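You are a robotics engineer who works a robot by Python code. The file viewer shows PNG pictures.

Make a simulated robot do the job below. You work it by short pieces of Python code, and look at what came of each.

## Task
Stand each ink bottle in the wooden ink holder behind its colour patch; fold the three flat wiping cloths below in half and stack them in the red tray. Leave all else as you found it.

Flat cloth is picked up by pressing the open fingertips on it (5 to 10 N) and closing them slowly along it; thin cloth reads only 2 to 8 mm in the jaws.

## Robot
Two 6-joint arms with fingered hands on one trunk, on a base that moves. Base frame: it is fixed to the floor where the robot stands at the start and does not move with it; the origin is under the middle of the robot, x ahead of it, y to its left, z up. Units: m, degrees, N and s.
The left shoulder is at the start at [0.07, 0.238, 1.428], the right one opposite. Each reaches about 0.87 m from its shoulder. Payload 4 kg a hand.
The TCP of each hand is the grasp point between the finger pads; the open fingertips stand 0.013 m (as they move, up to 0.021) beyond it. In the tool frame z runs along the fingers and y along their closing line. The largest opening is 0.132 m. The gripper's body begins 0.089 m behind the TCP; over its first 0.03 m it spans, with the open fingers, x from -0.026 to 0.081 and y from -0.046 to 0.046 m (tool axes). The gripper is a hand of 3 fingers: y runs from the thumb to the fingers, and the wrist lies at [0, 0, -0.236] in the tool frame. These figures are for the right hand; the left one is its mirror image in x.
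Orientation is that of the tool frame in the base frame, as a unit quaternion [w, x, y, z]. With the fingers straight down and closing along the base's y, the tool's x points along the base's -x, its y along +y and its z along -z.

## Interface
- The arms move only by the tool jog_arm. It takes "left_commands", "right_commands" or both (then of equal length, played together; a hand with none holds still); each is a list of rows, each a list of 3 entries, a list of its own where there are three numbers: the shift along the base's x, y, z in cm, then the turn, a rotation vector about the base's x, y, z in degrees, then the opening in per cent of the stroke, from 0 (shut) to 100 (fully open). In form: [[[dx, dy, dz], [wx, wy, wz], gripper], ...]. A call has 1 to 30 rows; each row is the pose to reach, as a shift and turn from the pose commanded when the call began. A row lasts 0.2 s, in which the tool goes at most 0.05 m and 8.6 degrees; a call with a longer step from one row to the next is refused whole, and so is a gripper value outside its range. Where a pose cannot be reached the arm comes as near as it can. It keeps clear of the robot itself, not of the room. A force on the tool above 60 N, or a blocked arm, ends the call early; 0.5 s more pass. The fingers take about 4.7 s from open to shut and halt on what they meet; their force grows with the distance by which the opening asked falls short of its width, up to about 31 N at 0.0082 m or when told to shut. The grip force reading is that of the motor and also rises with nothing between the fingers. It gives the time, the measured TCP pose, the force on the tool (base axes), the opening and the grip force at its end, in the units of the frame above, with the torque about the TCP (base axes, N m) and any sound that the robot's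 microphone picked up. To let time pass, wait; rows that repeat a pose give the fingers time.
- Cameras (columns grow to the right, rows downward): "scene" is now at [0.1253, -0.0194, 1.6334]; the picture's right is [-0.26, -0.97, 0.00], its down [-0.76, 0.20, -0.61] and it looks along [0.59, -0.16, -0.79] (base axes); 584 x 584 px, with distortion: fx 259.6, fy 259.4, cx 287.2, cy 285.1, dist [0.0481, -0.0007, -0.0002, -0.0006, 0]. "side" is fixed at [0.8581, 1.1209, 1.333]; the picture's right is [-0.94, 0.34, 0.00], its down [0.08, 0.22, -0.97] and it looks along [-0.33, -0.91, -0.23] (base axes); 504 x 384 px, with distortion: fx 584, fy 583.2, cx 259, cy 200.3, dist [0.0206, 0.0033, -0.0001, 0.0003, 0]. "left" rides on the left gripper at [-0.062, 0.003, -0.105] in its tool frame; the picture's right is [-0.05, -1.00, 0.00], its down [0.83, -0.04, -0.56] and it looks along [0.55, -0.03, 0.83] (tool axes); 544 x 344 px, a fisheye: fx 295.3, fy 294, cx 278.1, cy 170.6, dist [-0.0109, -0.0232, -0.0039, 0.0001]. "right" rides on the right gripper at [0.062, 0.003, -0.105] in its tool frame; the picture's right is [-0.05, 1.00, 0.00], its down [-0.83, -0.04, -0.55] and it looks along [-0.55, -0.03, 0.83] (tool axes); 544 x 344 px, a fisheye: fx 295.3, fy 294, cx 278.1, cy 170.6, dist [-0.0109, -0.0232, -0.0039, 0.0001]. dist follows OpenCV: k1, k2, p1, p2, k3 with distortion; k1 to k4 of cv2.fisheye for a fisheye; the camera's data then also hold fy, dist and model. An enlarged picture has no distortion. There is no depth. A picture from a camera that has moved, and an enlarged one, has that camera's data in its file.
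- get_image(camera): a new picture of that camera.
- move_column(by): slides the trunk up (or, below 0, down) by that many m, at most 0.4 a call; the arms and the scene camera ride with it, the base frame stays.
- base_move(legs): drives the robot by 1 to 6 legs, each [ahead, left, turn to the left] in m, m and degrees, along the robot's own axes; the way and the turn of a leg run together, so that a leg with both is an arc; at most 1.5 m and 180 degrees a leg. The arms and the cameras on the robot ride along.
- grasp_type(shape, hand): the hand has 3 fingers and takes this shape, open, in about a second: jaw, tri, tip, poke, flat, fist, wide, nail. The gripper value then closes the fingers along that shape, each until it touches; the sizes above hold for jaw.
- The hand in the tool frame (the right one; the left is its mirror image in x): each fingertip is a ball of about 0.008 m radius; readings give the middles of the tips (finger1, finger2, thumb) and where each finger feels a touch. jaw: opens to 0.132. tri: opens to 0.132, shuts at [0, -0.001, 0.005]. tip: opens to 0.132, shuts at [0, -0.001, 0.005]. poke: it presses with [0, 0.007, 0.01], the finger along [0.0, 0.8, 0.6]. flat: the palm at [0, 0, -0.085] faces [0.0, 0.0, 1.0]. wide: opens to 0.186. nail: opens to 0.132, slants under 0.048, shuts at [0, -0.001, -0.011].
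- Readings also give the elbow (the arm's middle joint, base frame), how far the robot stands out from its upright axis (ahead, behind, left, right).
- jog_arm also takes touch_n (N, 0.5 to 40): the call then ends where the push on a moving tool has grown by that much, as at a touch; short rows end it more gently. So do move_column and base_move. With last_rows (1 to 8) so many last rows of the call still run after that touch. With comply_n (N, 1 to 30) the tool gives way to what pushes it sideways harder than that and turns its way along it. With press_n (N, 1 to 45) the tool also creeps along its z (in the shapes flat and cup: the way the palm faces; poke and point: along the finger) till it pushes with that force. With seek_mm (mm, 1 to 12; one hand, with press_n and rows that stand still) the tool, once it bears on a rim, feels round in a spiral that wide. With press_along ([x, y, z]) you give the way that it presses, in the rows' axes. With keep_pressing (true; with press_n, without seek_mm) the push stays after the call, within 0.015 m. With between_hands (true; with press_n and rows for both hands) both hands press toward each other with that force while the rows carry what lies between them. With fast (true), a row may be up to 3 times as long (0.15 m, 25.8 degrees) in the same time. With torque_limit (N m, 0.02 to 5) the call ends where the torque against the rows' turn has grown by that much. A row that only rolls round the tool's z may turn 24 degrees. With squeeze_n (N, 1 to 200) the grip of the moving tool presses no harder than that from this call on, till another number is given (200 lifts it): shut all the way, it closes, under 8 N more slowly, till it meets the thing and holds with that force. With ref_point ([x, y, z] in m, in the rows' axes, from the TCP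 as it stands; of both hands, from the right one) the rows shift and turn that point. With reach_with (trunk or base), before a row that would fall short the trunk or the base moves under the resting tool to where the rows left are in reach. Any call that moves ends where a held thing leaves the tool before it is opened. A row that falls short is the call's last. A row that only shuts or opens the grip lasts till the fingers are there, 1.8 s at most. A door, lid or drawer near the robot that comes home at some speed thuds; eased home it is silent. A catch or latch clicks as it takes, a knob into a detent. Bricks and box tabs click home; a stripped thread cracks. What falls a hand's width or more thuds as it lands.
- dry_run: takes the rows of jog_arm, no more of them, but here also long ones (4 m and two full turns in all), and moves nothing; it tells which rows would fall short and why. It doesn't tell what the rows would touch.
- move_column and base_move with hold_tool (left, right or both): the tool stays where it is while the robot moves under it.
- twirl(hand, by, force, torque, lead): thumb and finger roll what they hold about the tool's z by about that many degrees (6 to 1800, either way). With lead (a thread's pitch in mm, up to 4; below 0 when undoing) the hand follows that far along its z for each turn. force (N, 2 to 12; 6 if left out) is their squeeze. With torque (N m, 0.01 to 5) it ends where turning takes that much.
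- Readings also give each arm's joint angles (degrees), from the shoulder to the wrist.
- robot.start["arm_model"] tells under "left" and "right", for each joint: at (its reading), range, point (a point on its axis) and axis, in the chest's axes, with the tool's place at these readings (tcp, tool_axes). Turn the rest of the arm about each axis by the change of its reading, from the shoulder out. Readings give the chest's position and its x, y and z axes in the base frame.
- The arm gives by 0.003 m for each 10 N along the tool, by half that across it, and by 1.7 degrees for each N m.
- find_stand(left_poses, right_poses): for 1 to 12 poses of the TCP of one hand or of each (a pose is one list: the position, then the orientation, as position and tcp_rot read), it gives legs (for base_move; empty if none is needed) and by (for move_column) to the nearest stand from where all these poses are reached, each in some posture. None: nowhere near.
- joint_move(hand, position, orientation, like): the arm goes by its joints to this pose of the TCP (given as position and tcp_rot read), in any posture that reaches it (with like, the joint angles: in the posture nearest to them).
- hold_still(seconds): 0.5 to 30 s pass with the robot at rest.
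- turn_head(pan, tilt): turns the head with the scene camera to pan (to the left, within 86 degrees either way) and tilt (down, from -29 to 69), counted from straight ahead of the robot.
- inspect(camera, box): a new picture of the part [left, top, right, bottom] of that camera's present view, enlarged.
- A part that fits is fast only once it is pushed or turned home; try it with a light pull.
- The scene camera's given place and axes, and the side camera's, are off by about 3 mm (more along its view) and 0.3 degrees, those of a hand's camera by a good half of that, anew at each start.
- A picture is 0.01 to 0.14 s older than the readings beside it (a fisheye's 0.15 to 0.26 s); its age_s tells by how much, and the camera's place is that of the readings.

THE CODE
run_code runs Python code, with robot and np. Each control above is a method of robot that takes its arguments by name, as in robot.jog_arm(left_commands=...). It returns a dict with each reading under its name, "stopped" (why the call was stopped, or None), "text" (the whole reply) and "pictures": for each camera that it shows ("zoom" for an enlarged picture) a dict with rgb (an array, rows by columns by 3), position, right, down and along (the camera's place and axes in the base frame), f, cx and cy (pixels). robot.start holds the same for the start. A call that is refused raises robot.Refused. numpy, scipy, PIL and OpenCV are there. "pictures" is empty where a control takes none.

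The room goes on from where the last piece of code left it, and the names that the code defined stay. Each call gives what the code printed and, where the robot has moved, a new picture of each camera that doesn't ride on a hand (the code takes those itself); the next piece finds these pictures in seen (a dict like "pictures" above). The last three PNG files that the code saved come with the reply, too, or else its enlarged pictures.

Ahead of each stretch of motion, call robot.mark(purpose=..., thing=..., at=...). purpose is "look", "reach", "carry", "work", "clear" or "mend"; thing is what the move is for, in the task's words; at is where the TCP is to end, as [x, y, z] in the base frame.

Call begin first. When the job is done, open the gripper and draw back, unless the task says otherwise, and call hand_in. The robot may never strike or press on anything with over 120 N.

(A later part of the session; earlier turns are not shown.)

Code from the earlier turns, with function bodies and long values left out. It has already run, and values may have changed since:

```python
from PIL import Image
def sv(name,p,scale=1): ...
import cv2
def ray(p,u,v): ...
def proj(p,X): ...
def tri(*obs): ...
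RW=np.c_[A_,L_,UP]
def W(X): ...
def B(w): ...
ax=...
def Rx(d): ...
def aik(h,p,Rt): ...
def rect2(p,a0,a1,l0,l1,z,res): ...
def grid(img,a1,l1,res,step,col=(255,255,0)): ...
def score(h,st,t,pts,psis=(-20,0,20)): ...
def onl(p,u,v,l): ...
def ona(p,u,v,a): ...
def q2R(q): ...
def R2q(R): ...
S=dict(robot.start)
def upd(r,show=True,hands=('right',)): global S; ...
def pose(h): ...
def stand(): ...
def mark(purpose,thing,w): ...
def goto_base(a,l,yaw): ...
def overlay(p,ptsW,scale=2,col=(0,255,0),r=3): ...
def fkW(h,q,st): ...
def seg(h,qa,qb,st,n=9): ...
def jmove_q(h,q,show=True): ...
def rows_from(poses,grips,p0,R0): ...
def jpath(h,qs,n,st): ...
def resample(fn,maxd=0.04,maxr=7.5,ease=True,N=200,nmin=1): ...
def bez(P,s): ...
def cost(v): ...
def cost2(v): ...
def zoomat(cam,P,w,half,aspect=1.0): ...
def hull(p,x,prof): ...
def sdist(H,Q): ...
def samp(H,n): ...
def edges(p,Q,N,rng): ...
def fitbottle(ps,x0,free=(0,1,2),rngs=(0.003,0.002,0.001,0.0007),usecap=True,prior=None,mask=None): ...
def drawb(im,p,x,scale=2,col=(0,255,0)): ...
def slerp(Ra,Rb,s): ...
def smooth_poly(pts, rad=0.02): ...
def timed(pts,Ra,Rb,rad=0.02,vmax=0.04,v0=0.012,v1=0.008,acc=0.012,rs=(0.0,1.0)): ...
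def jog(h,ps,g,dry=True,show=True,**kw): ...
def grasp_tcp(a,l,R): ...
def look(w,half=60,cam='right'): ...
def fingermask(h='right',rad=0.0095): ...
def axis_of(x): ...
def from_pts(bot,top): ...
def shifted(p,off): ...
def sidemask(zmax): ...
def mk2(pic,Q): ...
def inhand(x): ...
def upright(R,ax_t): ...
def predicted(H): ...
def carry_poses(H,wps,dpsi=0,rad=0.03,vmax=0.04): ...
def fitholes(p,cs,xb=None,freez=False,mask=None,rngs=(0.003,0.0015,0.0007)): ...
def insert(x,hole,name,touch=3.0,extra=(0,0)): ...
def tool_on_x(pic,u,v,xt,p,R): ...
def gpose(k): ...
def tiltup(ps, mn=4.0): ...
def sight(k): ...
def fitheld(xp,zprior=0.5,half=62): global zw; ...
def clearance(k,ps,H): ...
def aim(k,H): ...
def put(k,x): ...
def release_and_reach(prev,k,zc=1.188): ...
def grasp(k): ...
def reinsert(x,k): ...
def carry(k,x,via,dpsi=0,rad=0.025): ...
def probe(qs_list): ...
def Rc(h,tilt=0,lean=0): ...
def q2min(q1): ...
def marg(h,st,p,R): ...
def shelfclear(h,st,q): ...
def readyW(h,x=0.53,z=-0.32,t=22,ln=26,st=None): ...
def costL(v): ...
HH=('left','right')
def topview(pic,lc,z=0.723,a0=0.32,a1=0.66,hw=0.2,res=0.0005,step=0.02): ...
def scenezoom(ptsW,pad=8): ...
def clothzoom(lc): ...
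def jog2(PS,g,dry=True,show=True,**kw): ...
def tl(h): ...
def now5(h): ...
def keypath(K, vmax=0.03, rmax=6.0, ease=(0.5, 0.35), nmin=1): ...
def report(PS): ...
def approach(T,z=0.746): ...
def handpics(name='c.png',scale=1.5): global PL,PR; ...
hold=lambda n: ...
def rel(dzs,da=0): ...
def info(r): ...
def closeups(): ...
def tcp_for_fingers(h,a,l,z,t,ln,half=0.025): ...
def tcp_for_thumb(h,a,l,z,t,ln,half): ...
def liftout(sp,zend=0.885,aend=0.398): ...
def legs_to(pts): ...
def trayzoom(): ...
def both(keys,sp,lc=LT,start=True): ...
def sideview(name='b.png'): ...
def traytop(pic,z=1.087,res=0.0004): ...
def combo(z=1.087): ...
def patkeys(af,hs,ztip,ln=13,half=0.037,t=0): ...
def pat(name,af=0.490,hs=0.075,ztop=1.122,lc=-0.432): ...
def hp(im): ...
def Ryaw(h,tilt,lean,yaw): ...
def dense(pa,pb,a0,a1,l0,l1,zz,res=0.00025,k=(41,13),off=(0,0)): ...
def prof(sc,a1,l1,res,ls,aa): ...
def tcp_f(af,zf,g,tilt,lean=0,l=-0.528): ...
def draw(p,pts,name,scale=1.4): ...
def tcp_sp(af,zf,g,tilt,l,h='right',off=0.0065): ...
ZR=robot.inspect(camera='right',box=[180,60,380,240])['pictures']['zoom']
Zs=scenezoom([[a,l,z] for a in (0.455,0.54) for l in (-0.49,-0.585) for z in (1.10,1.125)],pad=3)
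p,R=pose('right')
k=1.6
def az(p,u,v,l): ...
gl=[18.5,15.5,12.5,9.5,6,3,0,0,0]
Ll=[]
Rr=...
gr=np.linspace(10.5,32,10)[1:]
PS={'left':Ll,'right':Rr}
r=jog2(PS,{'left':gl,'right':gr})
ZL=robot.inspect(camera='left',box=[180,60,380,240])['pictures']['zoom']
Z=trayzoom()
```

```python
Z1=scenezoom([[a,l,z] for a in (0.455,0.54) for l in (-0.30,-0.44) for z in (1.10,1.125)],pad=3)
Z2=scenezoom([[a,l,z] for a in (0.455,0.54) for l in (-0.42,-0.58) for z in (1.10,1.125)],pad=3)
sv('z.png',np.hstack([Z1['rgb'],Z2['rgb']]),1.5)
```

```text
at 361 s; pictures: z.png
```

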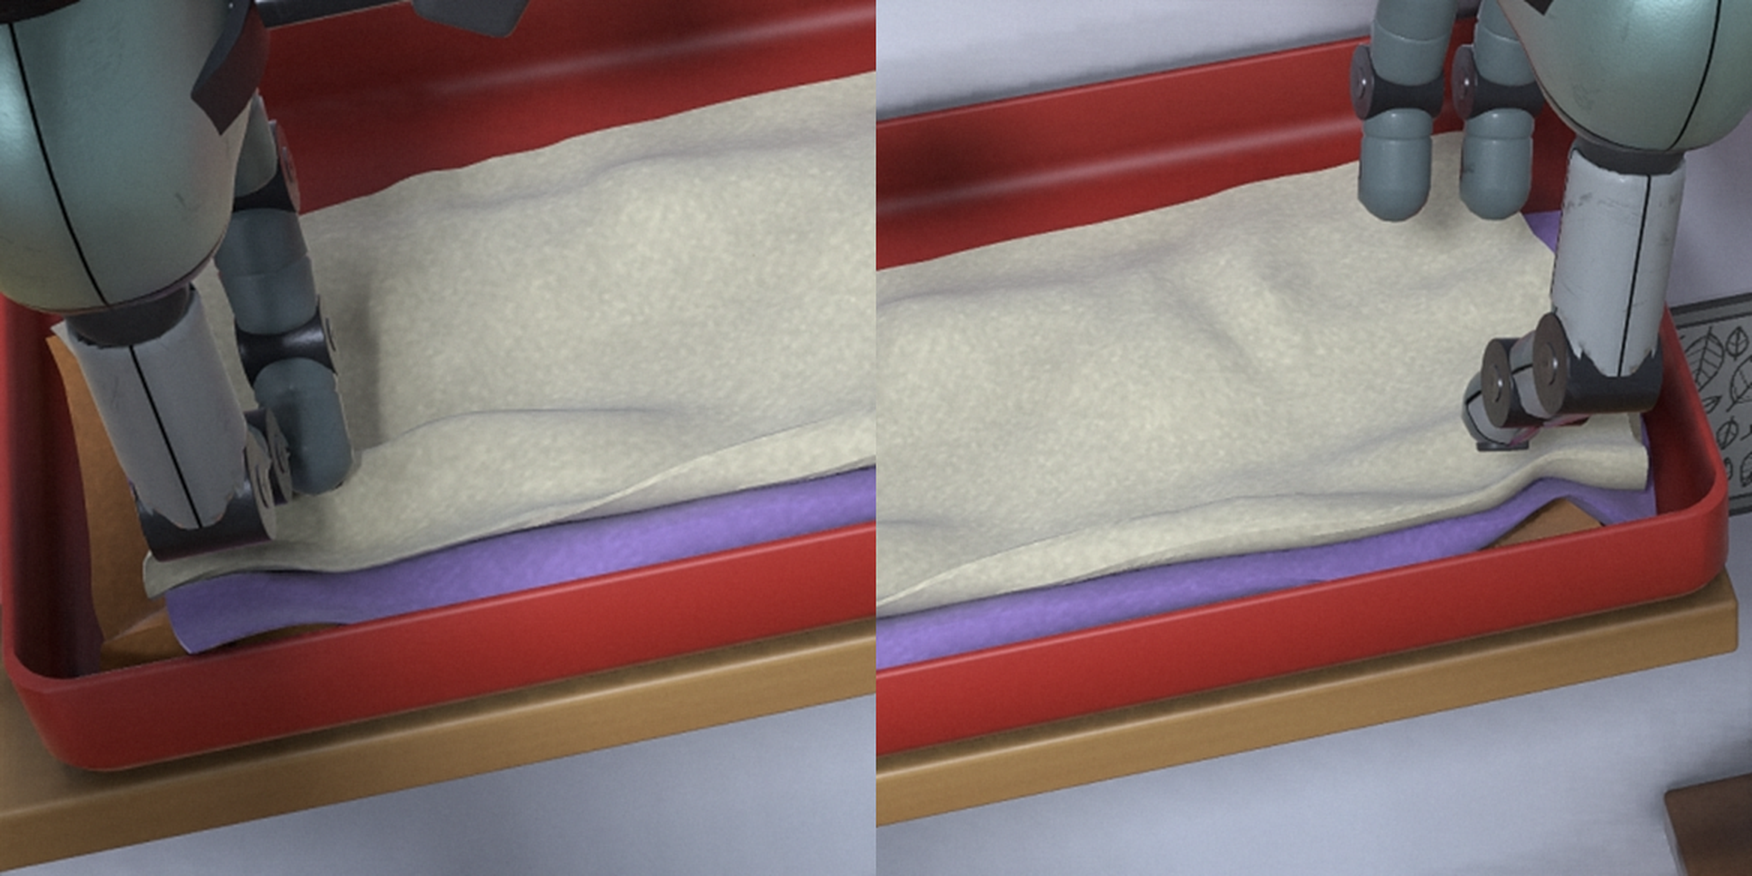

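```python
def handzoom(cam,ptsW,pad=4):
    P=robot.get_image(camera=cam)['pictures'][cam];uv=proj(P,np.array(ptsW)@RW.T)
    box=[int(max(0,uv[:,0].min()-pad)),int(max(0,uv[:,1].min()-pad)),int(min(544,uv[:,0].max()+pad)),int(min(344,uv[:,1].max()+pad))]
    return robot.inspect(camera=cam,box=box)['pictures']['zoom']
ZLa=handzoom('left',[[a,l,1.11] for a in (0.46,0.55) for l in (-0.34,-0.43)])
ZRa=handzoom('right',[[a,l,1.11] for a in (0.46,0.55) for l in (-0.44,-0.57)])
sv('l.png',np.hstack([ZLa['rgb'],ZRa['rgb']]),1.5)
zz=np.arange(1.088,1.132,0.001)
import matplotlib; matplotlib.use('Agg'); import matplotlib.pyplot as plt
fig,ax=plt.subplots(2,5,figsize=(20,8))
for row,(pa,pb,l0,l1) in enumerate([(Z1,ZLa,-0.43,-0.34),(Z2,ZRa,-0.55,-0.44)]):
    sc=dense(pa,pb,0.455,0.555,l0,l1,zz,k=(49,15))
    for j in range(5):
        c=int((j+0.7)/5.4*sc.shape[2]);ax[row,j].imshow(sc[:,::-1,c],origin='lower',extent=[0.455,0.555,zz[0],zz[-1]],vmin=0,vmax=0.8);ax[row,j].set_title('l=%.3f'%(l1-c*0.00025));ax[row,j].grid(alpha=.3)
plt.tight_layout();plt.savefig('d.png',dpi=80);plt.close()
```

```text
Traceback (most recent call last):
  File "code159", line 9, in <module>
    import matplotlib; matplotlib.use('Agg'); import matplotlib.pyplot as plt
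    ^^^^^^^^^^^^^^^^^
ModuleNotFoundError: No module named 'matplotlib'
at 361 s; pictures: l.png
```

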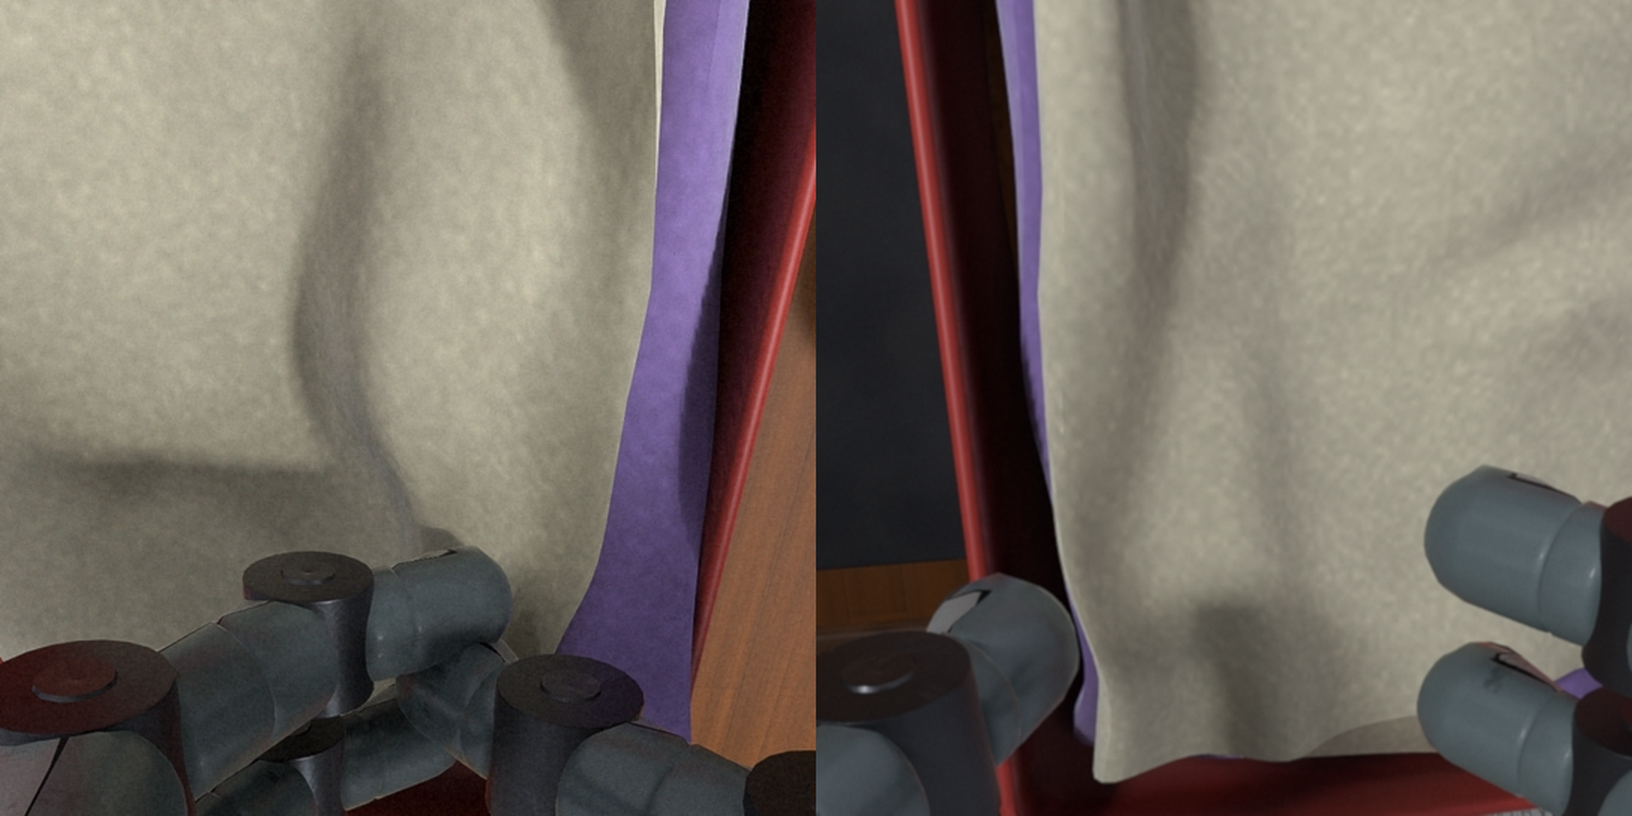

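```python
from PIL import ImageDraw
def profiles(pa,pb,a0,a1,l0,l1,zz,ls,k=(49,15),off=(0,0)):
    sc=dense(pa,pb,a0,a1,l0,l1,zz,k=k,off=off);out=[]
    for l in ls:
        c=int((l1-l)/0.00025);m=np.clip(sc[::-1,::-1,c]/0.7,0,1)
        im=Image.fromarray((m*255).astype(np.uint8)).resize((int((a1-a0)*5000),int(len(zz)*5)),Image.BILINEAR).convert('RGB');d=ImageDraw.Draw(im)
        for a in np.arange(np.ceil(a0*100)/100,a1,0.01): x=(a-a0)*5000;d.line([x,0,x,im.height],fill=(0,90,200));d.text((x+1,im.height-11),'%.2f'%a,fill=(255,255,0))
        for z in np.arange(np.ceil(zz[0]*100)/100,zz[-1],0.01): y=(zz[-1]+0.0005-z)*5000;d.line([0,y,im.width,y],fill=(0,90,200));d.text((0,y-11),'%.2f'%z,fill=(255,255,0))
        d.text((200,2),'l=%.3f'%l,fill=(255,80,80));out.append(np.array(im))
    return out
zz=np.arange(1.088,1.1325,0.001)
A=profiles(Z1,ZLa,0.455,0.555,-0.44,-0.34,zz,[-0.36,-0.372,-0.385,-0.40,-0.415,-0.43])
Bq=profiles(Z2,ZRa,0.455,0.555,-0.57,-0.43,zz,[-0.445,-0.46,-0.48,-0.50,-0.52,-0.555])
Image.fromarray(np.vstack([np.hstack(A[:3]),np.hstack(A[3:]),np.hstack(Bq[:3]),np.hstack(Bq[3:])])).save('d.png')
```

```text
at 361 s; pictures: d.png
```

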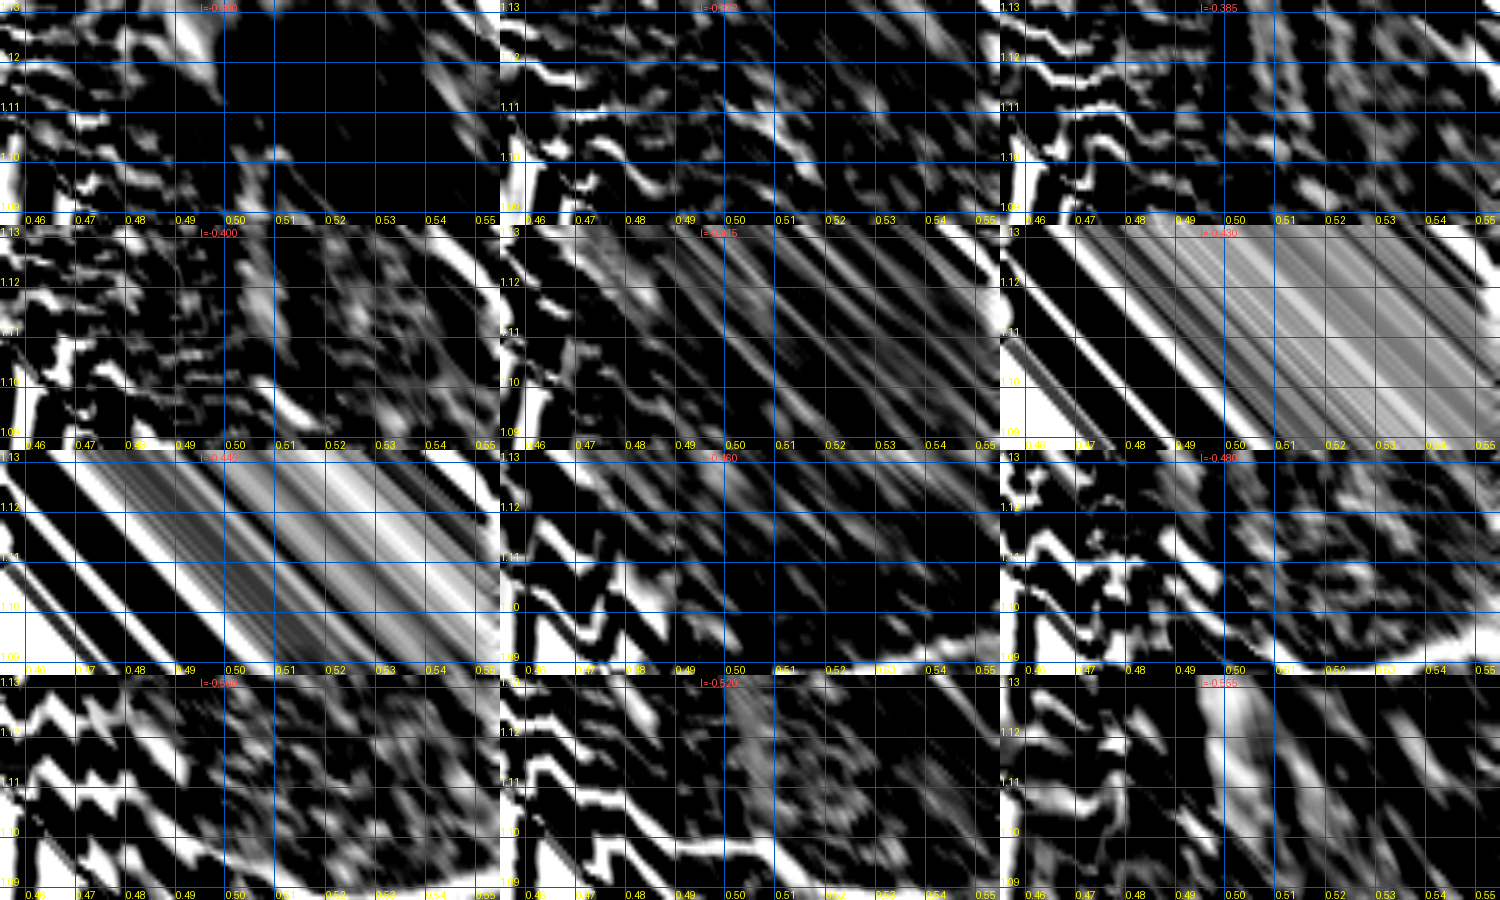

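```python
def tipsW(h):
    p,R=pose(h);return [p+R@np.array(t) for t in S[h+'_fingertips']]
def circ(p,cs,r=0.008,scale=1.5):
    im=Image.fromarray(p['rgb']).resize((int(p['rgb'].shape[1]*scale),int(p['rgb'].shape[0]*scale)),Image.LANCZOS);d=ImageDraw.Draw(im)
    for c in cs:
        X=B(c);u,v=(proj(p,X)+0.5)*scale;rr=np.linalg.norm(proj(p,X+r*np.array(p['right']))-proj(p,X))*scale
        d.ellipse([u-rr,v-rr,u+rr,v+rr],outline=(255,0,0));d.point([u,v],fill=(255,0,0))
    return np.array(im)
Z3=scenezoom([np.array(t)+d for t in tipsW('right') for d in ([0.015,0.015,0.015],[-0.015,-0.015,-0.015])],pad=2)
Image.fromarray(np.hstack([circ(Z3,tipsW('right')),circ(Z1,tipsW('left'))])).save('z.png')
Image.fromarray(np.hstack([circ(ZLa,tipsW('left')),circ(ZRa,tipsW('right'))])).save('l.png')
print(np.round(tipsW('right'),4),np.round(tipsW('left'),4),W(Z3['position']))
```

```text
[[ 0.5204 -0.5249  1.1644]
 [ 0.5217 -0.5475  1.1583]
 [ 0.463  -0.5365  1.1499]] [[ 0.4961 -0.3483  1.1198]
 [ 0.5006 -0.3238  1.1172]
 [ 0.4944 -0.3368  1.1204]] [-0.0532 -0.4508  1.6926]
at 361 s; pictures: z.png, l.png
```

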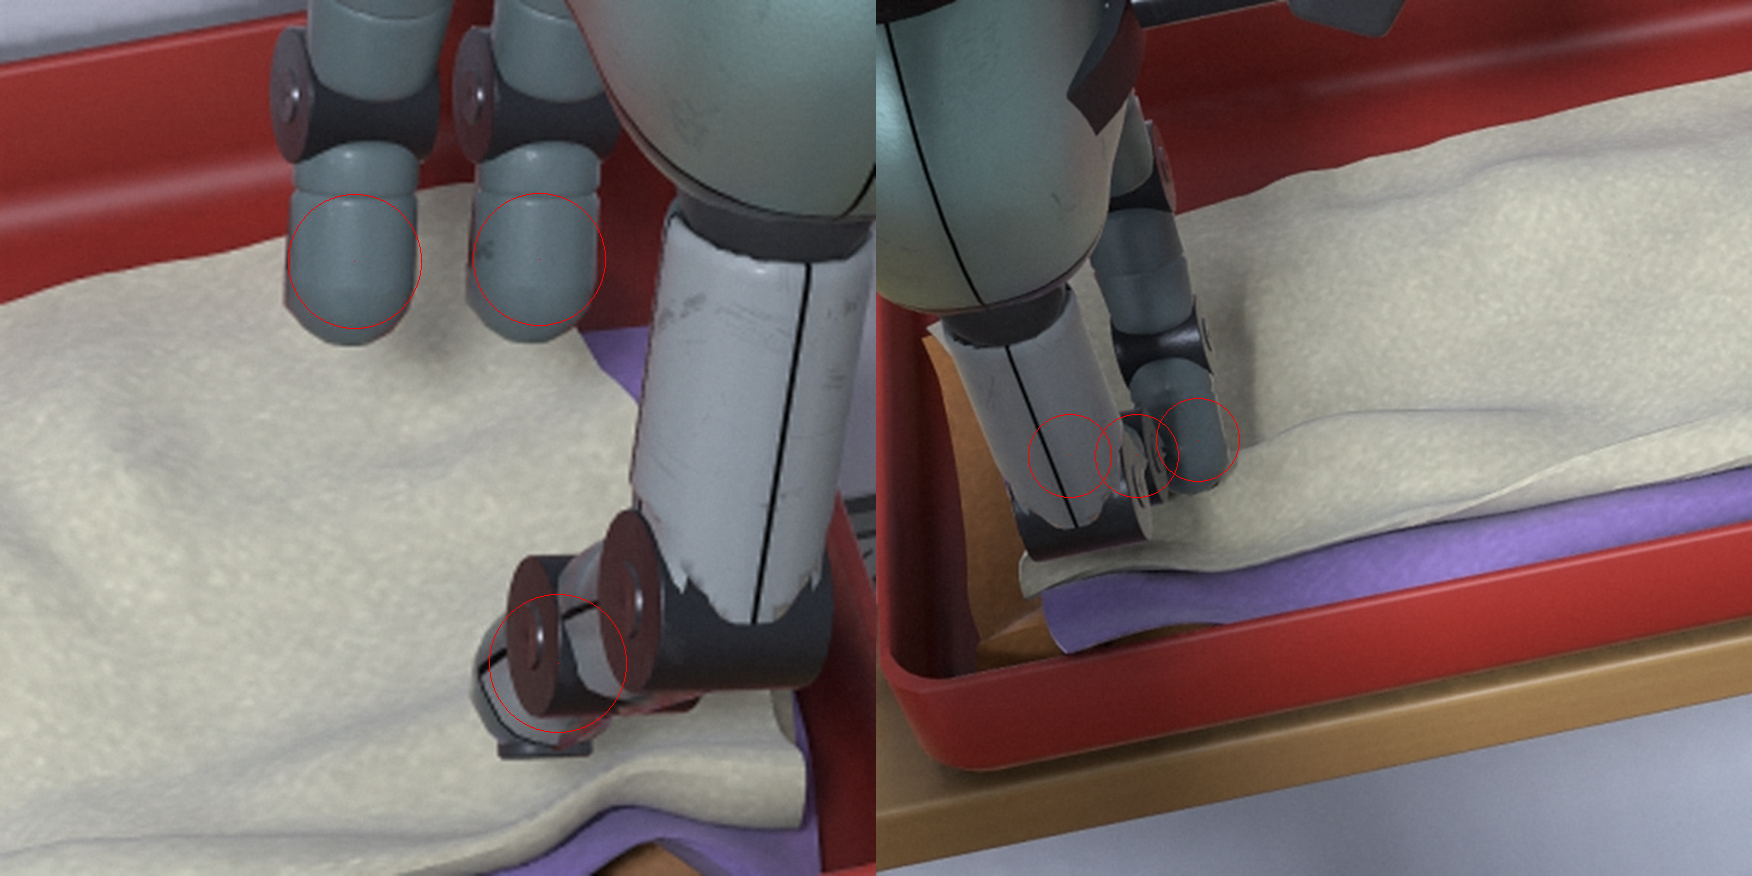

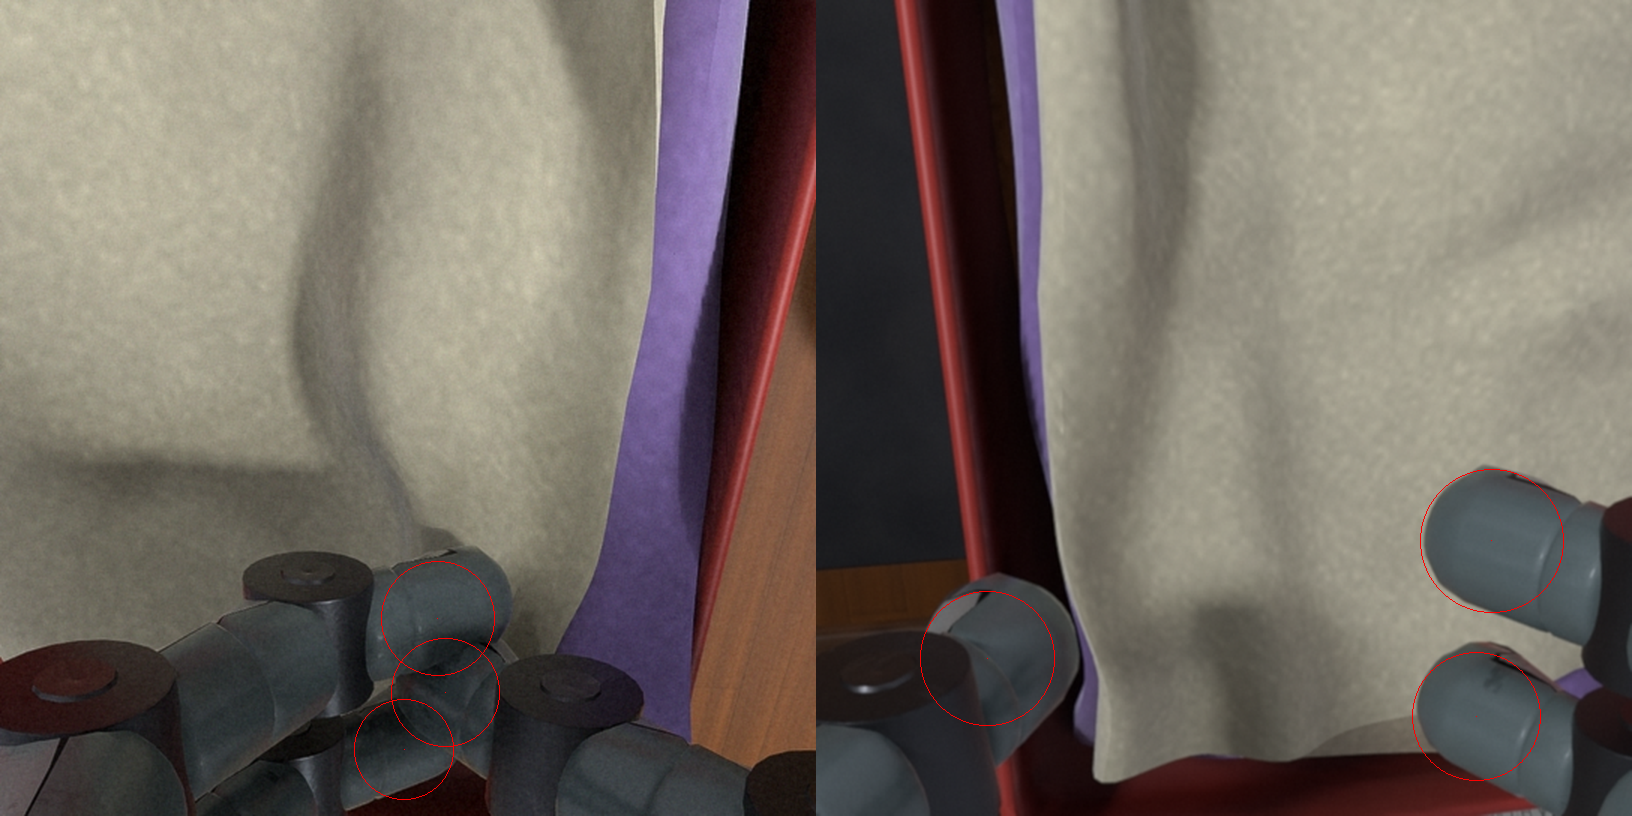

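```python
st=stand();print(st)
for da in (0,0.015,0.03):
    s2=(st[0]+da,)+st[1:]
    print(da,[ (t,round(marg('left',s2,np.array([0.513,-0.338,1.109]),Rc('left',t,0))[0])) for t in (4,3,2,1,0)],
      [round(marg('left',s2,np.array([a,l,z]),Rc('left',t,ln))[0]) for a,l,z,t,ln in [(0.50,-0.36,1.17,15,12),(0.51,-0.385,1.23,28,22),(0.52,-0.39,1.27,35,25),(0.59,-0.335,1.27,42,5),(0.6,-0.335,1.2,38,0),(0.49,-0.335,1.13,20,13)]])
for z,t in [(1.109,3),(1.109,2)]:
    p,R=pose('left');print(robot.dry_run(left_commands=rows_from([(np.array([0.513,-0.338,z]),Rc('left',t,0))],[28],p,R))['text'])
```

```text
(np.float64(-0.17670013272541227), np.float64(-0.431874140340472), np.float64(0.23777408440731948), np.float64(1.4873))
0 [(4, -99), (3, -99), (2, -99), (1, -99), (0, -99)] [6, 3, 3, 5, 5, 5]
0.015 [(4, 9), (3, 6), (2, 1), (1, -5), (0, -99)] [2, -1, 0, 2, 1, 2]
0.03 [(4, 8), (3, 8), (2, 8), (1, 9), (0, 8)] [-1, -4, -4, -2, -3, -1]
left hand would fall short: row 1 (row 1: the arm is stretched; short by 0.004 m and 0.0 degrees; the last pose is in reach with the trunk moved by -0.05 m; with reach_with the robot looks for a place from which the rows are in reach)
left fingertips at the last pose, as now bent (base frame): [[0.337, -0.523, 1.108], [0.351, -0.503, 1.106], [0.341, -0.512, 1.11]]
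left hand would fall short: row 1 (row 1: the arm is stretched; short by 0.007 m and 1.0 degrees; the last pose is in reach with the trunk moved by -0.05 m; with reach_with the robot looks for a place from which the rows are in reach)
left fingertips at the last pose, as now bent (base frame): [[0.337, -0.523, 1.108], [0.351, -0.503, 1.106], [0.341, -0.512, 1.11]]
at 361 s; pictures: scene, side
```

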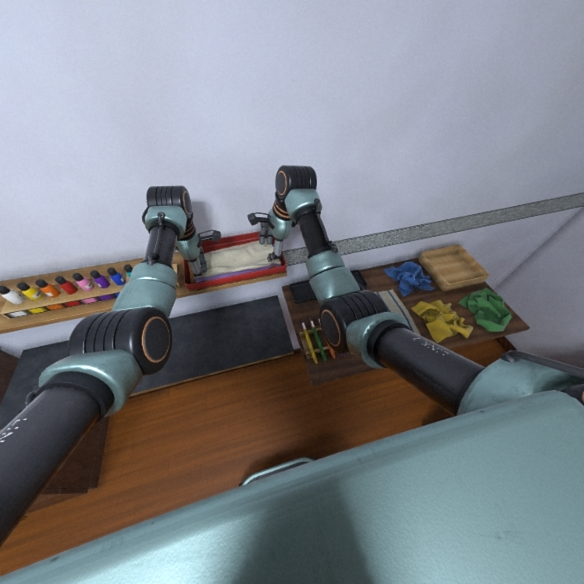

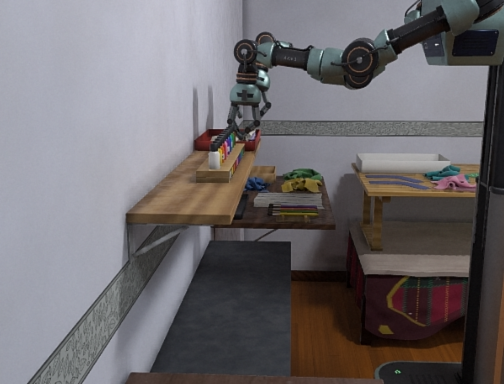

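```python
mark('mend','beige wiping cloth',[0.513,-0.339,1.132])
Ll=keypath({'left':[now5('left'),[0.494,-0.338,1.129,3.5,0],[0.4935,-0.339,1.133,2.5,0]]},nmin=7)['left']
r=jog2({'left':Ll},{'left':np.linspace(0,28,8)[1:]})
st=stand()
r=upd(robot.base_move(legs=legs_to([(W([S['robot x, y, heading'][0],S['robot x, y, heading'][1],0])[0]+0.02,W([S['robot x, y, heading'][0],S['robot x, y, heading'][1],0])[1])])),True,HH)
print(stand(),np.round(tipsW('left'),4))
ZLa=handzoom('left',[[a,l,1.11] for a in (0.46,0.55) for l in (-0.29,-0.41)])
Z1=scenezoom([[a,l,z] for a in (0.455,0.54) for l in (-0.29,-0.41) for z in (1.10,1.125)],pad=3)
sv('z.png',np.hstack([cv2.resize(ZLa['rgb'],(584,584)),Z1['rgb']]),1.5)
```

```text
t 362.3 stopped None
  left W [ 0.4933 -0.3389  1.1329] F [ 0.6 -0.6  0.2] w 0.035 gf 0.0 q [58.6, -14.7, 0.0, 39.6, -8.3, -96.1, 11.0]
    left err mm [-0.2  0.1 -0.1] deg [-0.  -0.2 -0.1] rows 7
t 363.7 stopped None
  left W [ 0.5169 -0.3388  1.1315] F [ 0.7 -0.6  0.3] w 0.0355 gf 0.0 q [58.9, -14.6, 0.0, 39.1, -8.2, -95.9, 11.1]
  right W [ 0.5147 -0.5377  1.1586] F [ 0.2 -0.   0. ] w 0.0415 gf 0.0 q [46.3, -7.8, 0.0, 66.4, 9.5, -99.6, 6.2]
(np.float64(-0.15307747365089672), np.float64(-0.43173279590582303), np.float64(0.23777408440731948), np.float64(1.4873)) [[ 0.5426 -0.3505  1.1276]
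 [ 0.543  -0.3268  1.1276]
 [ 0.4901 -0.3391  1.1265]]
at 364 s; pictures: scene, side, z.png
```

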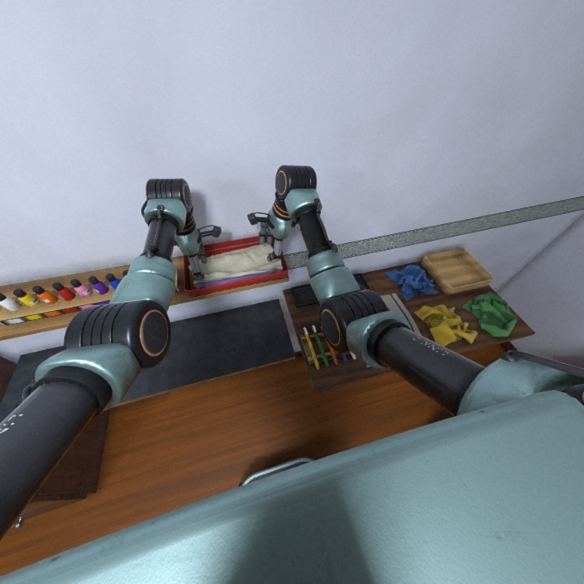

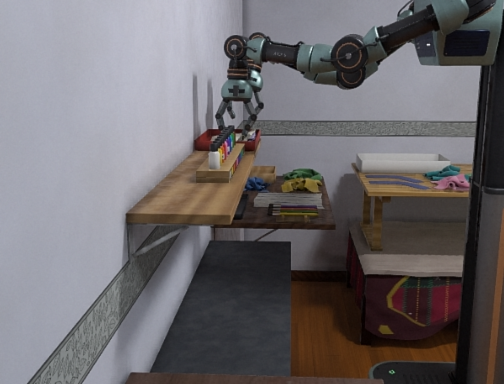

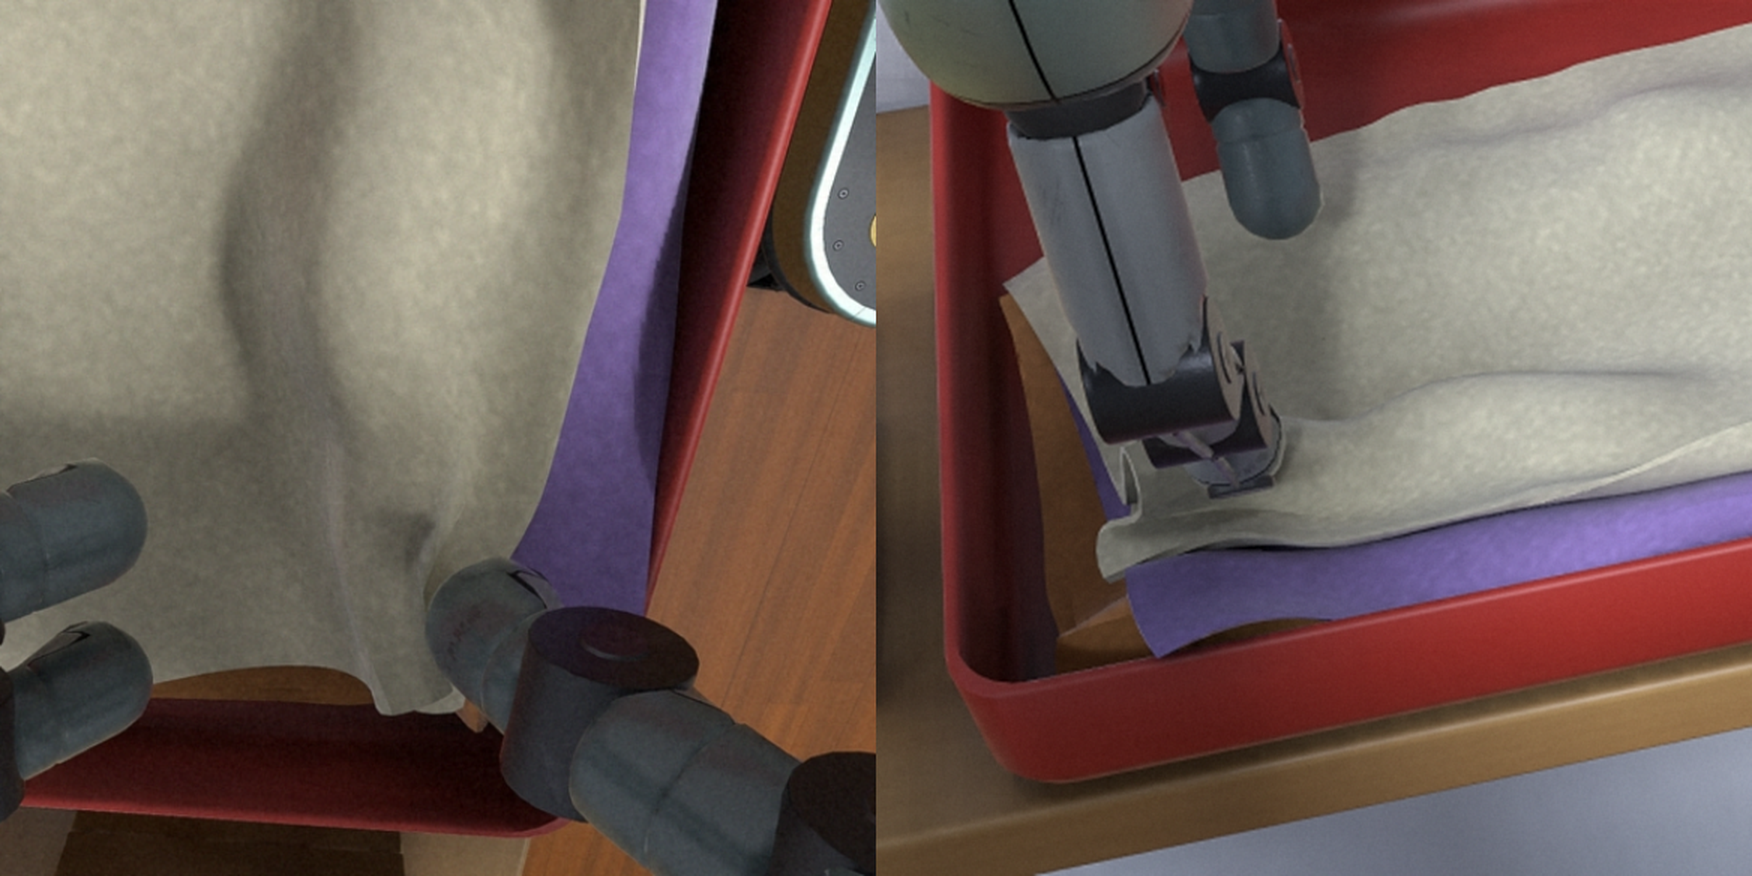

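```python
kk=1.5*584/544
for nm,s,l_ in [('pleat top',(1123,449),(400,714)),('pleat top2',(1126,452),(420,712)),('fold',(1099,535),(458,708)),('fold bottom',(1106,580),(462,700))]:
    X,e=tri((Z1,(s[0]-876)/1.5,s[1]/1.5-8),(ZLa,l_[0]/kk,l_[1]/kk));print(nm,W(X).round(4),e)
for nm,l_ in [('pleat back',(378,710)),('pleat back',(345,620)),('pleat back',(330,500)),('pleat front',(440,700)),('pleat front',(420,540)),('fold',(515,555)),('fold',(550,480)),('purple front',(645,600))]:
    o,d=ray(ZLa,l_[0]/kk,l_[1]/kk);o=W(o);d=W(d);print(nm,[(o+d*(z-o[2])/d[2]).round(4) for z in (1.105,1.116)])
```

```text
pleat top [ 0.4983 -0.3197  1.1182] [0.0019, 0.0019]
pleat top2 [ 0.4957 -0.3209  1.1198] [0.0023, 0.0023]
fold [ 0.4879 -0.3137  1.1084] [0.0031, 0.0031]
fold bottom [ 0.4855 -0.3115  1.1004] [0.002, 0.002]
pleat back [array([ 0.4996, -0.3136,  1.105 ]), array([ 0.5009, -0.3209,  1.116 ])]
pleat back [array([ 0.5067, -0.3301,  1.105 ]), array([ 0.5073, -0.336 ,  1.116 ])]
pleat back [array([ 0.5106, -0.3496,  1.105 ]), array([ 0.511 , -0.3539,  1.116 ])]
pleat front [array([ 0.4897, -0.3164,  1.105 ]), array([ 0.4918, -0.3234,  1.116 ])]
pleat front [array([ 0.4968, -0.3443,  1.105 ]), array([ 0.4983, -0.3491,  1.116 ])]
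fold [array([ 0.4824, -0.3429,  1.105 ]), array([ 0.4851, -0.3478,  1.116 ])]
fold [array([ 0.4797, -0.3548,  1.105 ]), array([ 0.4826, -0.3586,  1.116 ])]
purple front [array([ 0.4614, -0.337 ,  1.105 ]), array([ 0.4659, -0.3423,  1.116 ])]
at 364 s; pictures: none, as the robot has not moved
```

```python
R2=Rc('left',2,0)
Ll=[(np.array([a,-0.3365,z]),R2) for a,z in [(0.513,1.130),(0.5112,1.126),(0.511,1.122),(0.511,1.118),(0.511,1.115),(0.511,1.113),(0.511,1.111),(0.511,1.1095),(0.511,1.108),(0.511,1.107)]]
mark('mend','beige wiping cloth',Ll[-1][0])
r=jog2({'left':Ll},{'left':27},touch_n=2.5);info(r)
print(np.round(tipsW('left'),4))
ZLa=handzoom('left',[[a,l,1.105] for a in (0.465,0.55) for l in (-0.30,-0.38)])
Z1=scenezoom([[a,l,z] for a in (0.455,0.54) for l in (-0.29,-0.41) for z in (1.10,1.125)],pad=3)
sv('z.png',np.hstack([cv2.resize(ZLa['rgb'],(584,584)),Z1['rgb']]),1.5)
```

```text
t 366.1 stopped None
  left W [ 0.509  -0.3361  1.1091] F [ 0.3 -0.7  0.8] w 0.0355 gf 0.0 q [57.2, -14.3, 0.0, 38.0, -8.4, -93.7, 10.9]
    left err mm [-2.   0.4  2.1] deg [ 0.2 -0.2 -0.1] rows 10
['left_fingertips: [[-0.0117, 0.0256, 0.005], [0.012, 0.0259, 0.0051], [-0.0004, -0.027, 0.0038]]', 'right_fingertips: [[0.0119, 0.0295, 0.0051], [-0.0116, 0.0295, 0.0049], [0.0001, -0.0296, 0.0044]]']
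[[ 0.5348 -0.3479  1.105 ]
 [ 0.5351 -0.3242  1.105 ]
 [ 0.4822 -0.3365  1.1043]]
at 366 s; pictures: scene, side, z.png
```

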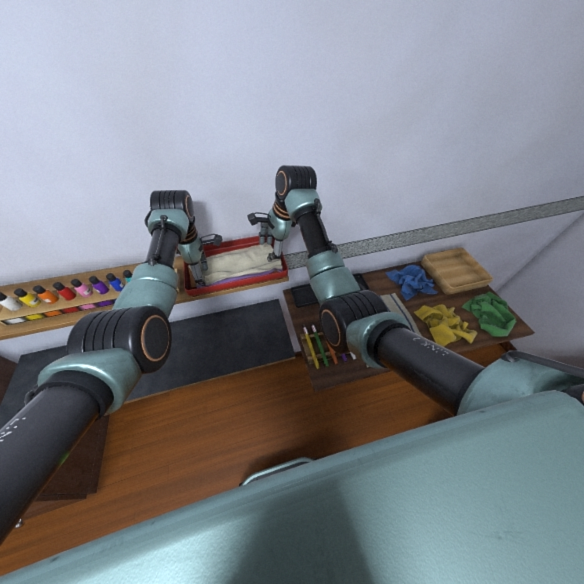

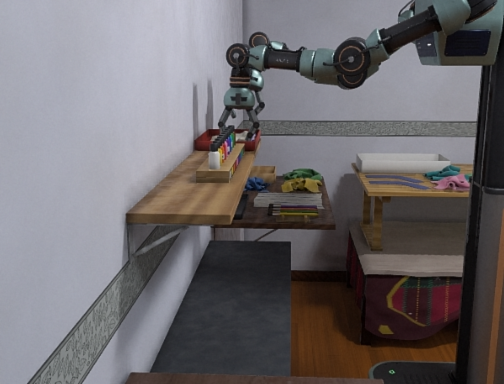

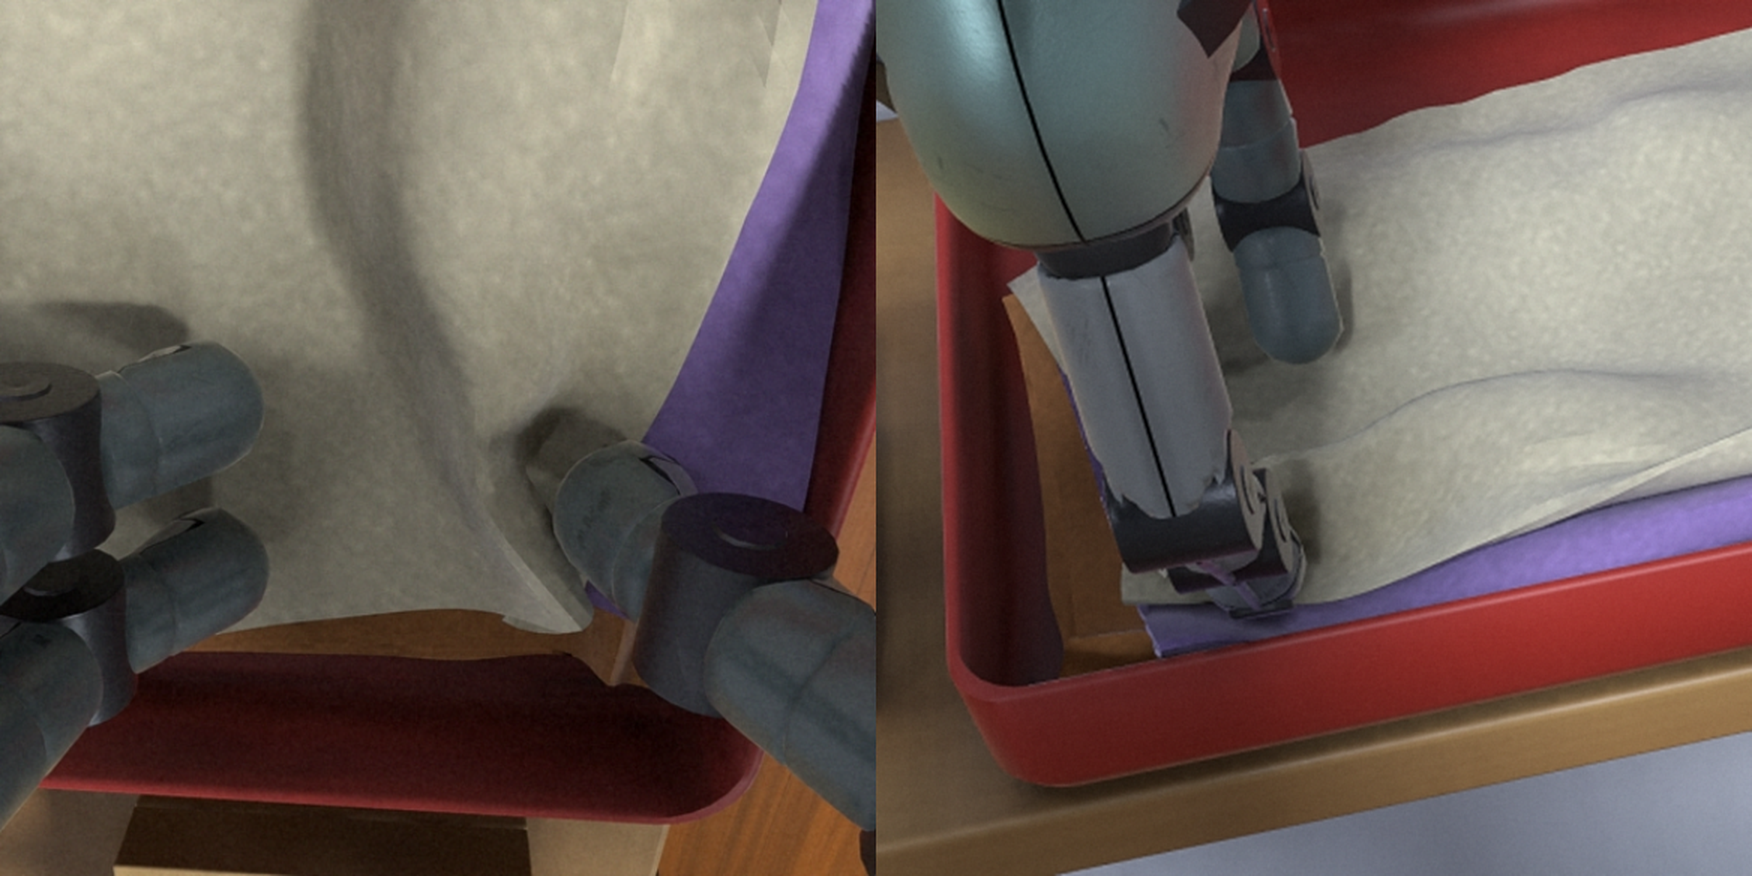

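```python
gl=[24.3,21.6,18.9,16.2,13.5,10.8,8,5.4,2.7,0,0,0]
p0=pose('left')[0];Ll=[]
for g in gl:
    f=(27-g)/27
    Ll.append((p0+np.array([-0.0150*f,0,-0.0013*min(1,4*f)]),R2))
mark('mend','beige wiping cloth',Ll[-1][0])
r=jog2({'left':Ll},{'left':gl});info(r)
print(np.round(tipsW('left'),4))
ZLa=handzoom('left',[[a,l,1.105] for a in (0.465,0.55) for l in (-0.30,-0.38)])
Z1=scenezoom([[a,l,z] for a in (0.455,0.54) for l in (-0.29,-0.41) for z in (1.10,1.125)],pad=3)
sv('z.png',np.hstack([cv2.resize(ZLa['rgb'],(584,584)),Z1['rgb']]),1.5)
```

```text
t 369.1 stopped None
  left W [ 0.4939 -0.3364  1.1074] F [ 1.2 -0.7  0.8] w 0.0106 gf 31.4 q [52.1, -14.9, 0.0, 47.0, -9.3, -97.7, 10.0]
    left err mm [-0.1 -0.2 -0.4] deg [-0.3  0.  -0.1] rows 12
['left_mean force: [0.64, -1.01, 0.77]', 'left_fingertips: [[-0.0121, 0.009, 0.0026], [0.0119, 0.0097, 0.0034], [0.0, -0.005, -0.0001]]', 'right_mean force: [-0.11, -0.05, 0.02]', 'right_fingertips: [[0.0119, 0.0295, 0.0051], [-0.0116, 0.0295, 0.0049], [0.0001, -0.0296, 0.0044]]']
[[ 0.503  -0.3485  1.1052]
 [ 0.5037 -0.3245  1.1043]
 [ 0.4889 -0.3364  1.1073]]
at 369 s; pictures: scene, side, z.png
```

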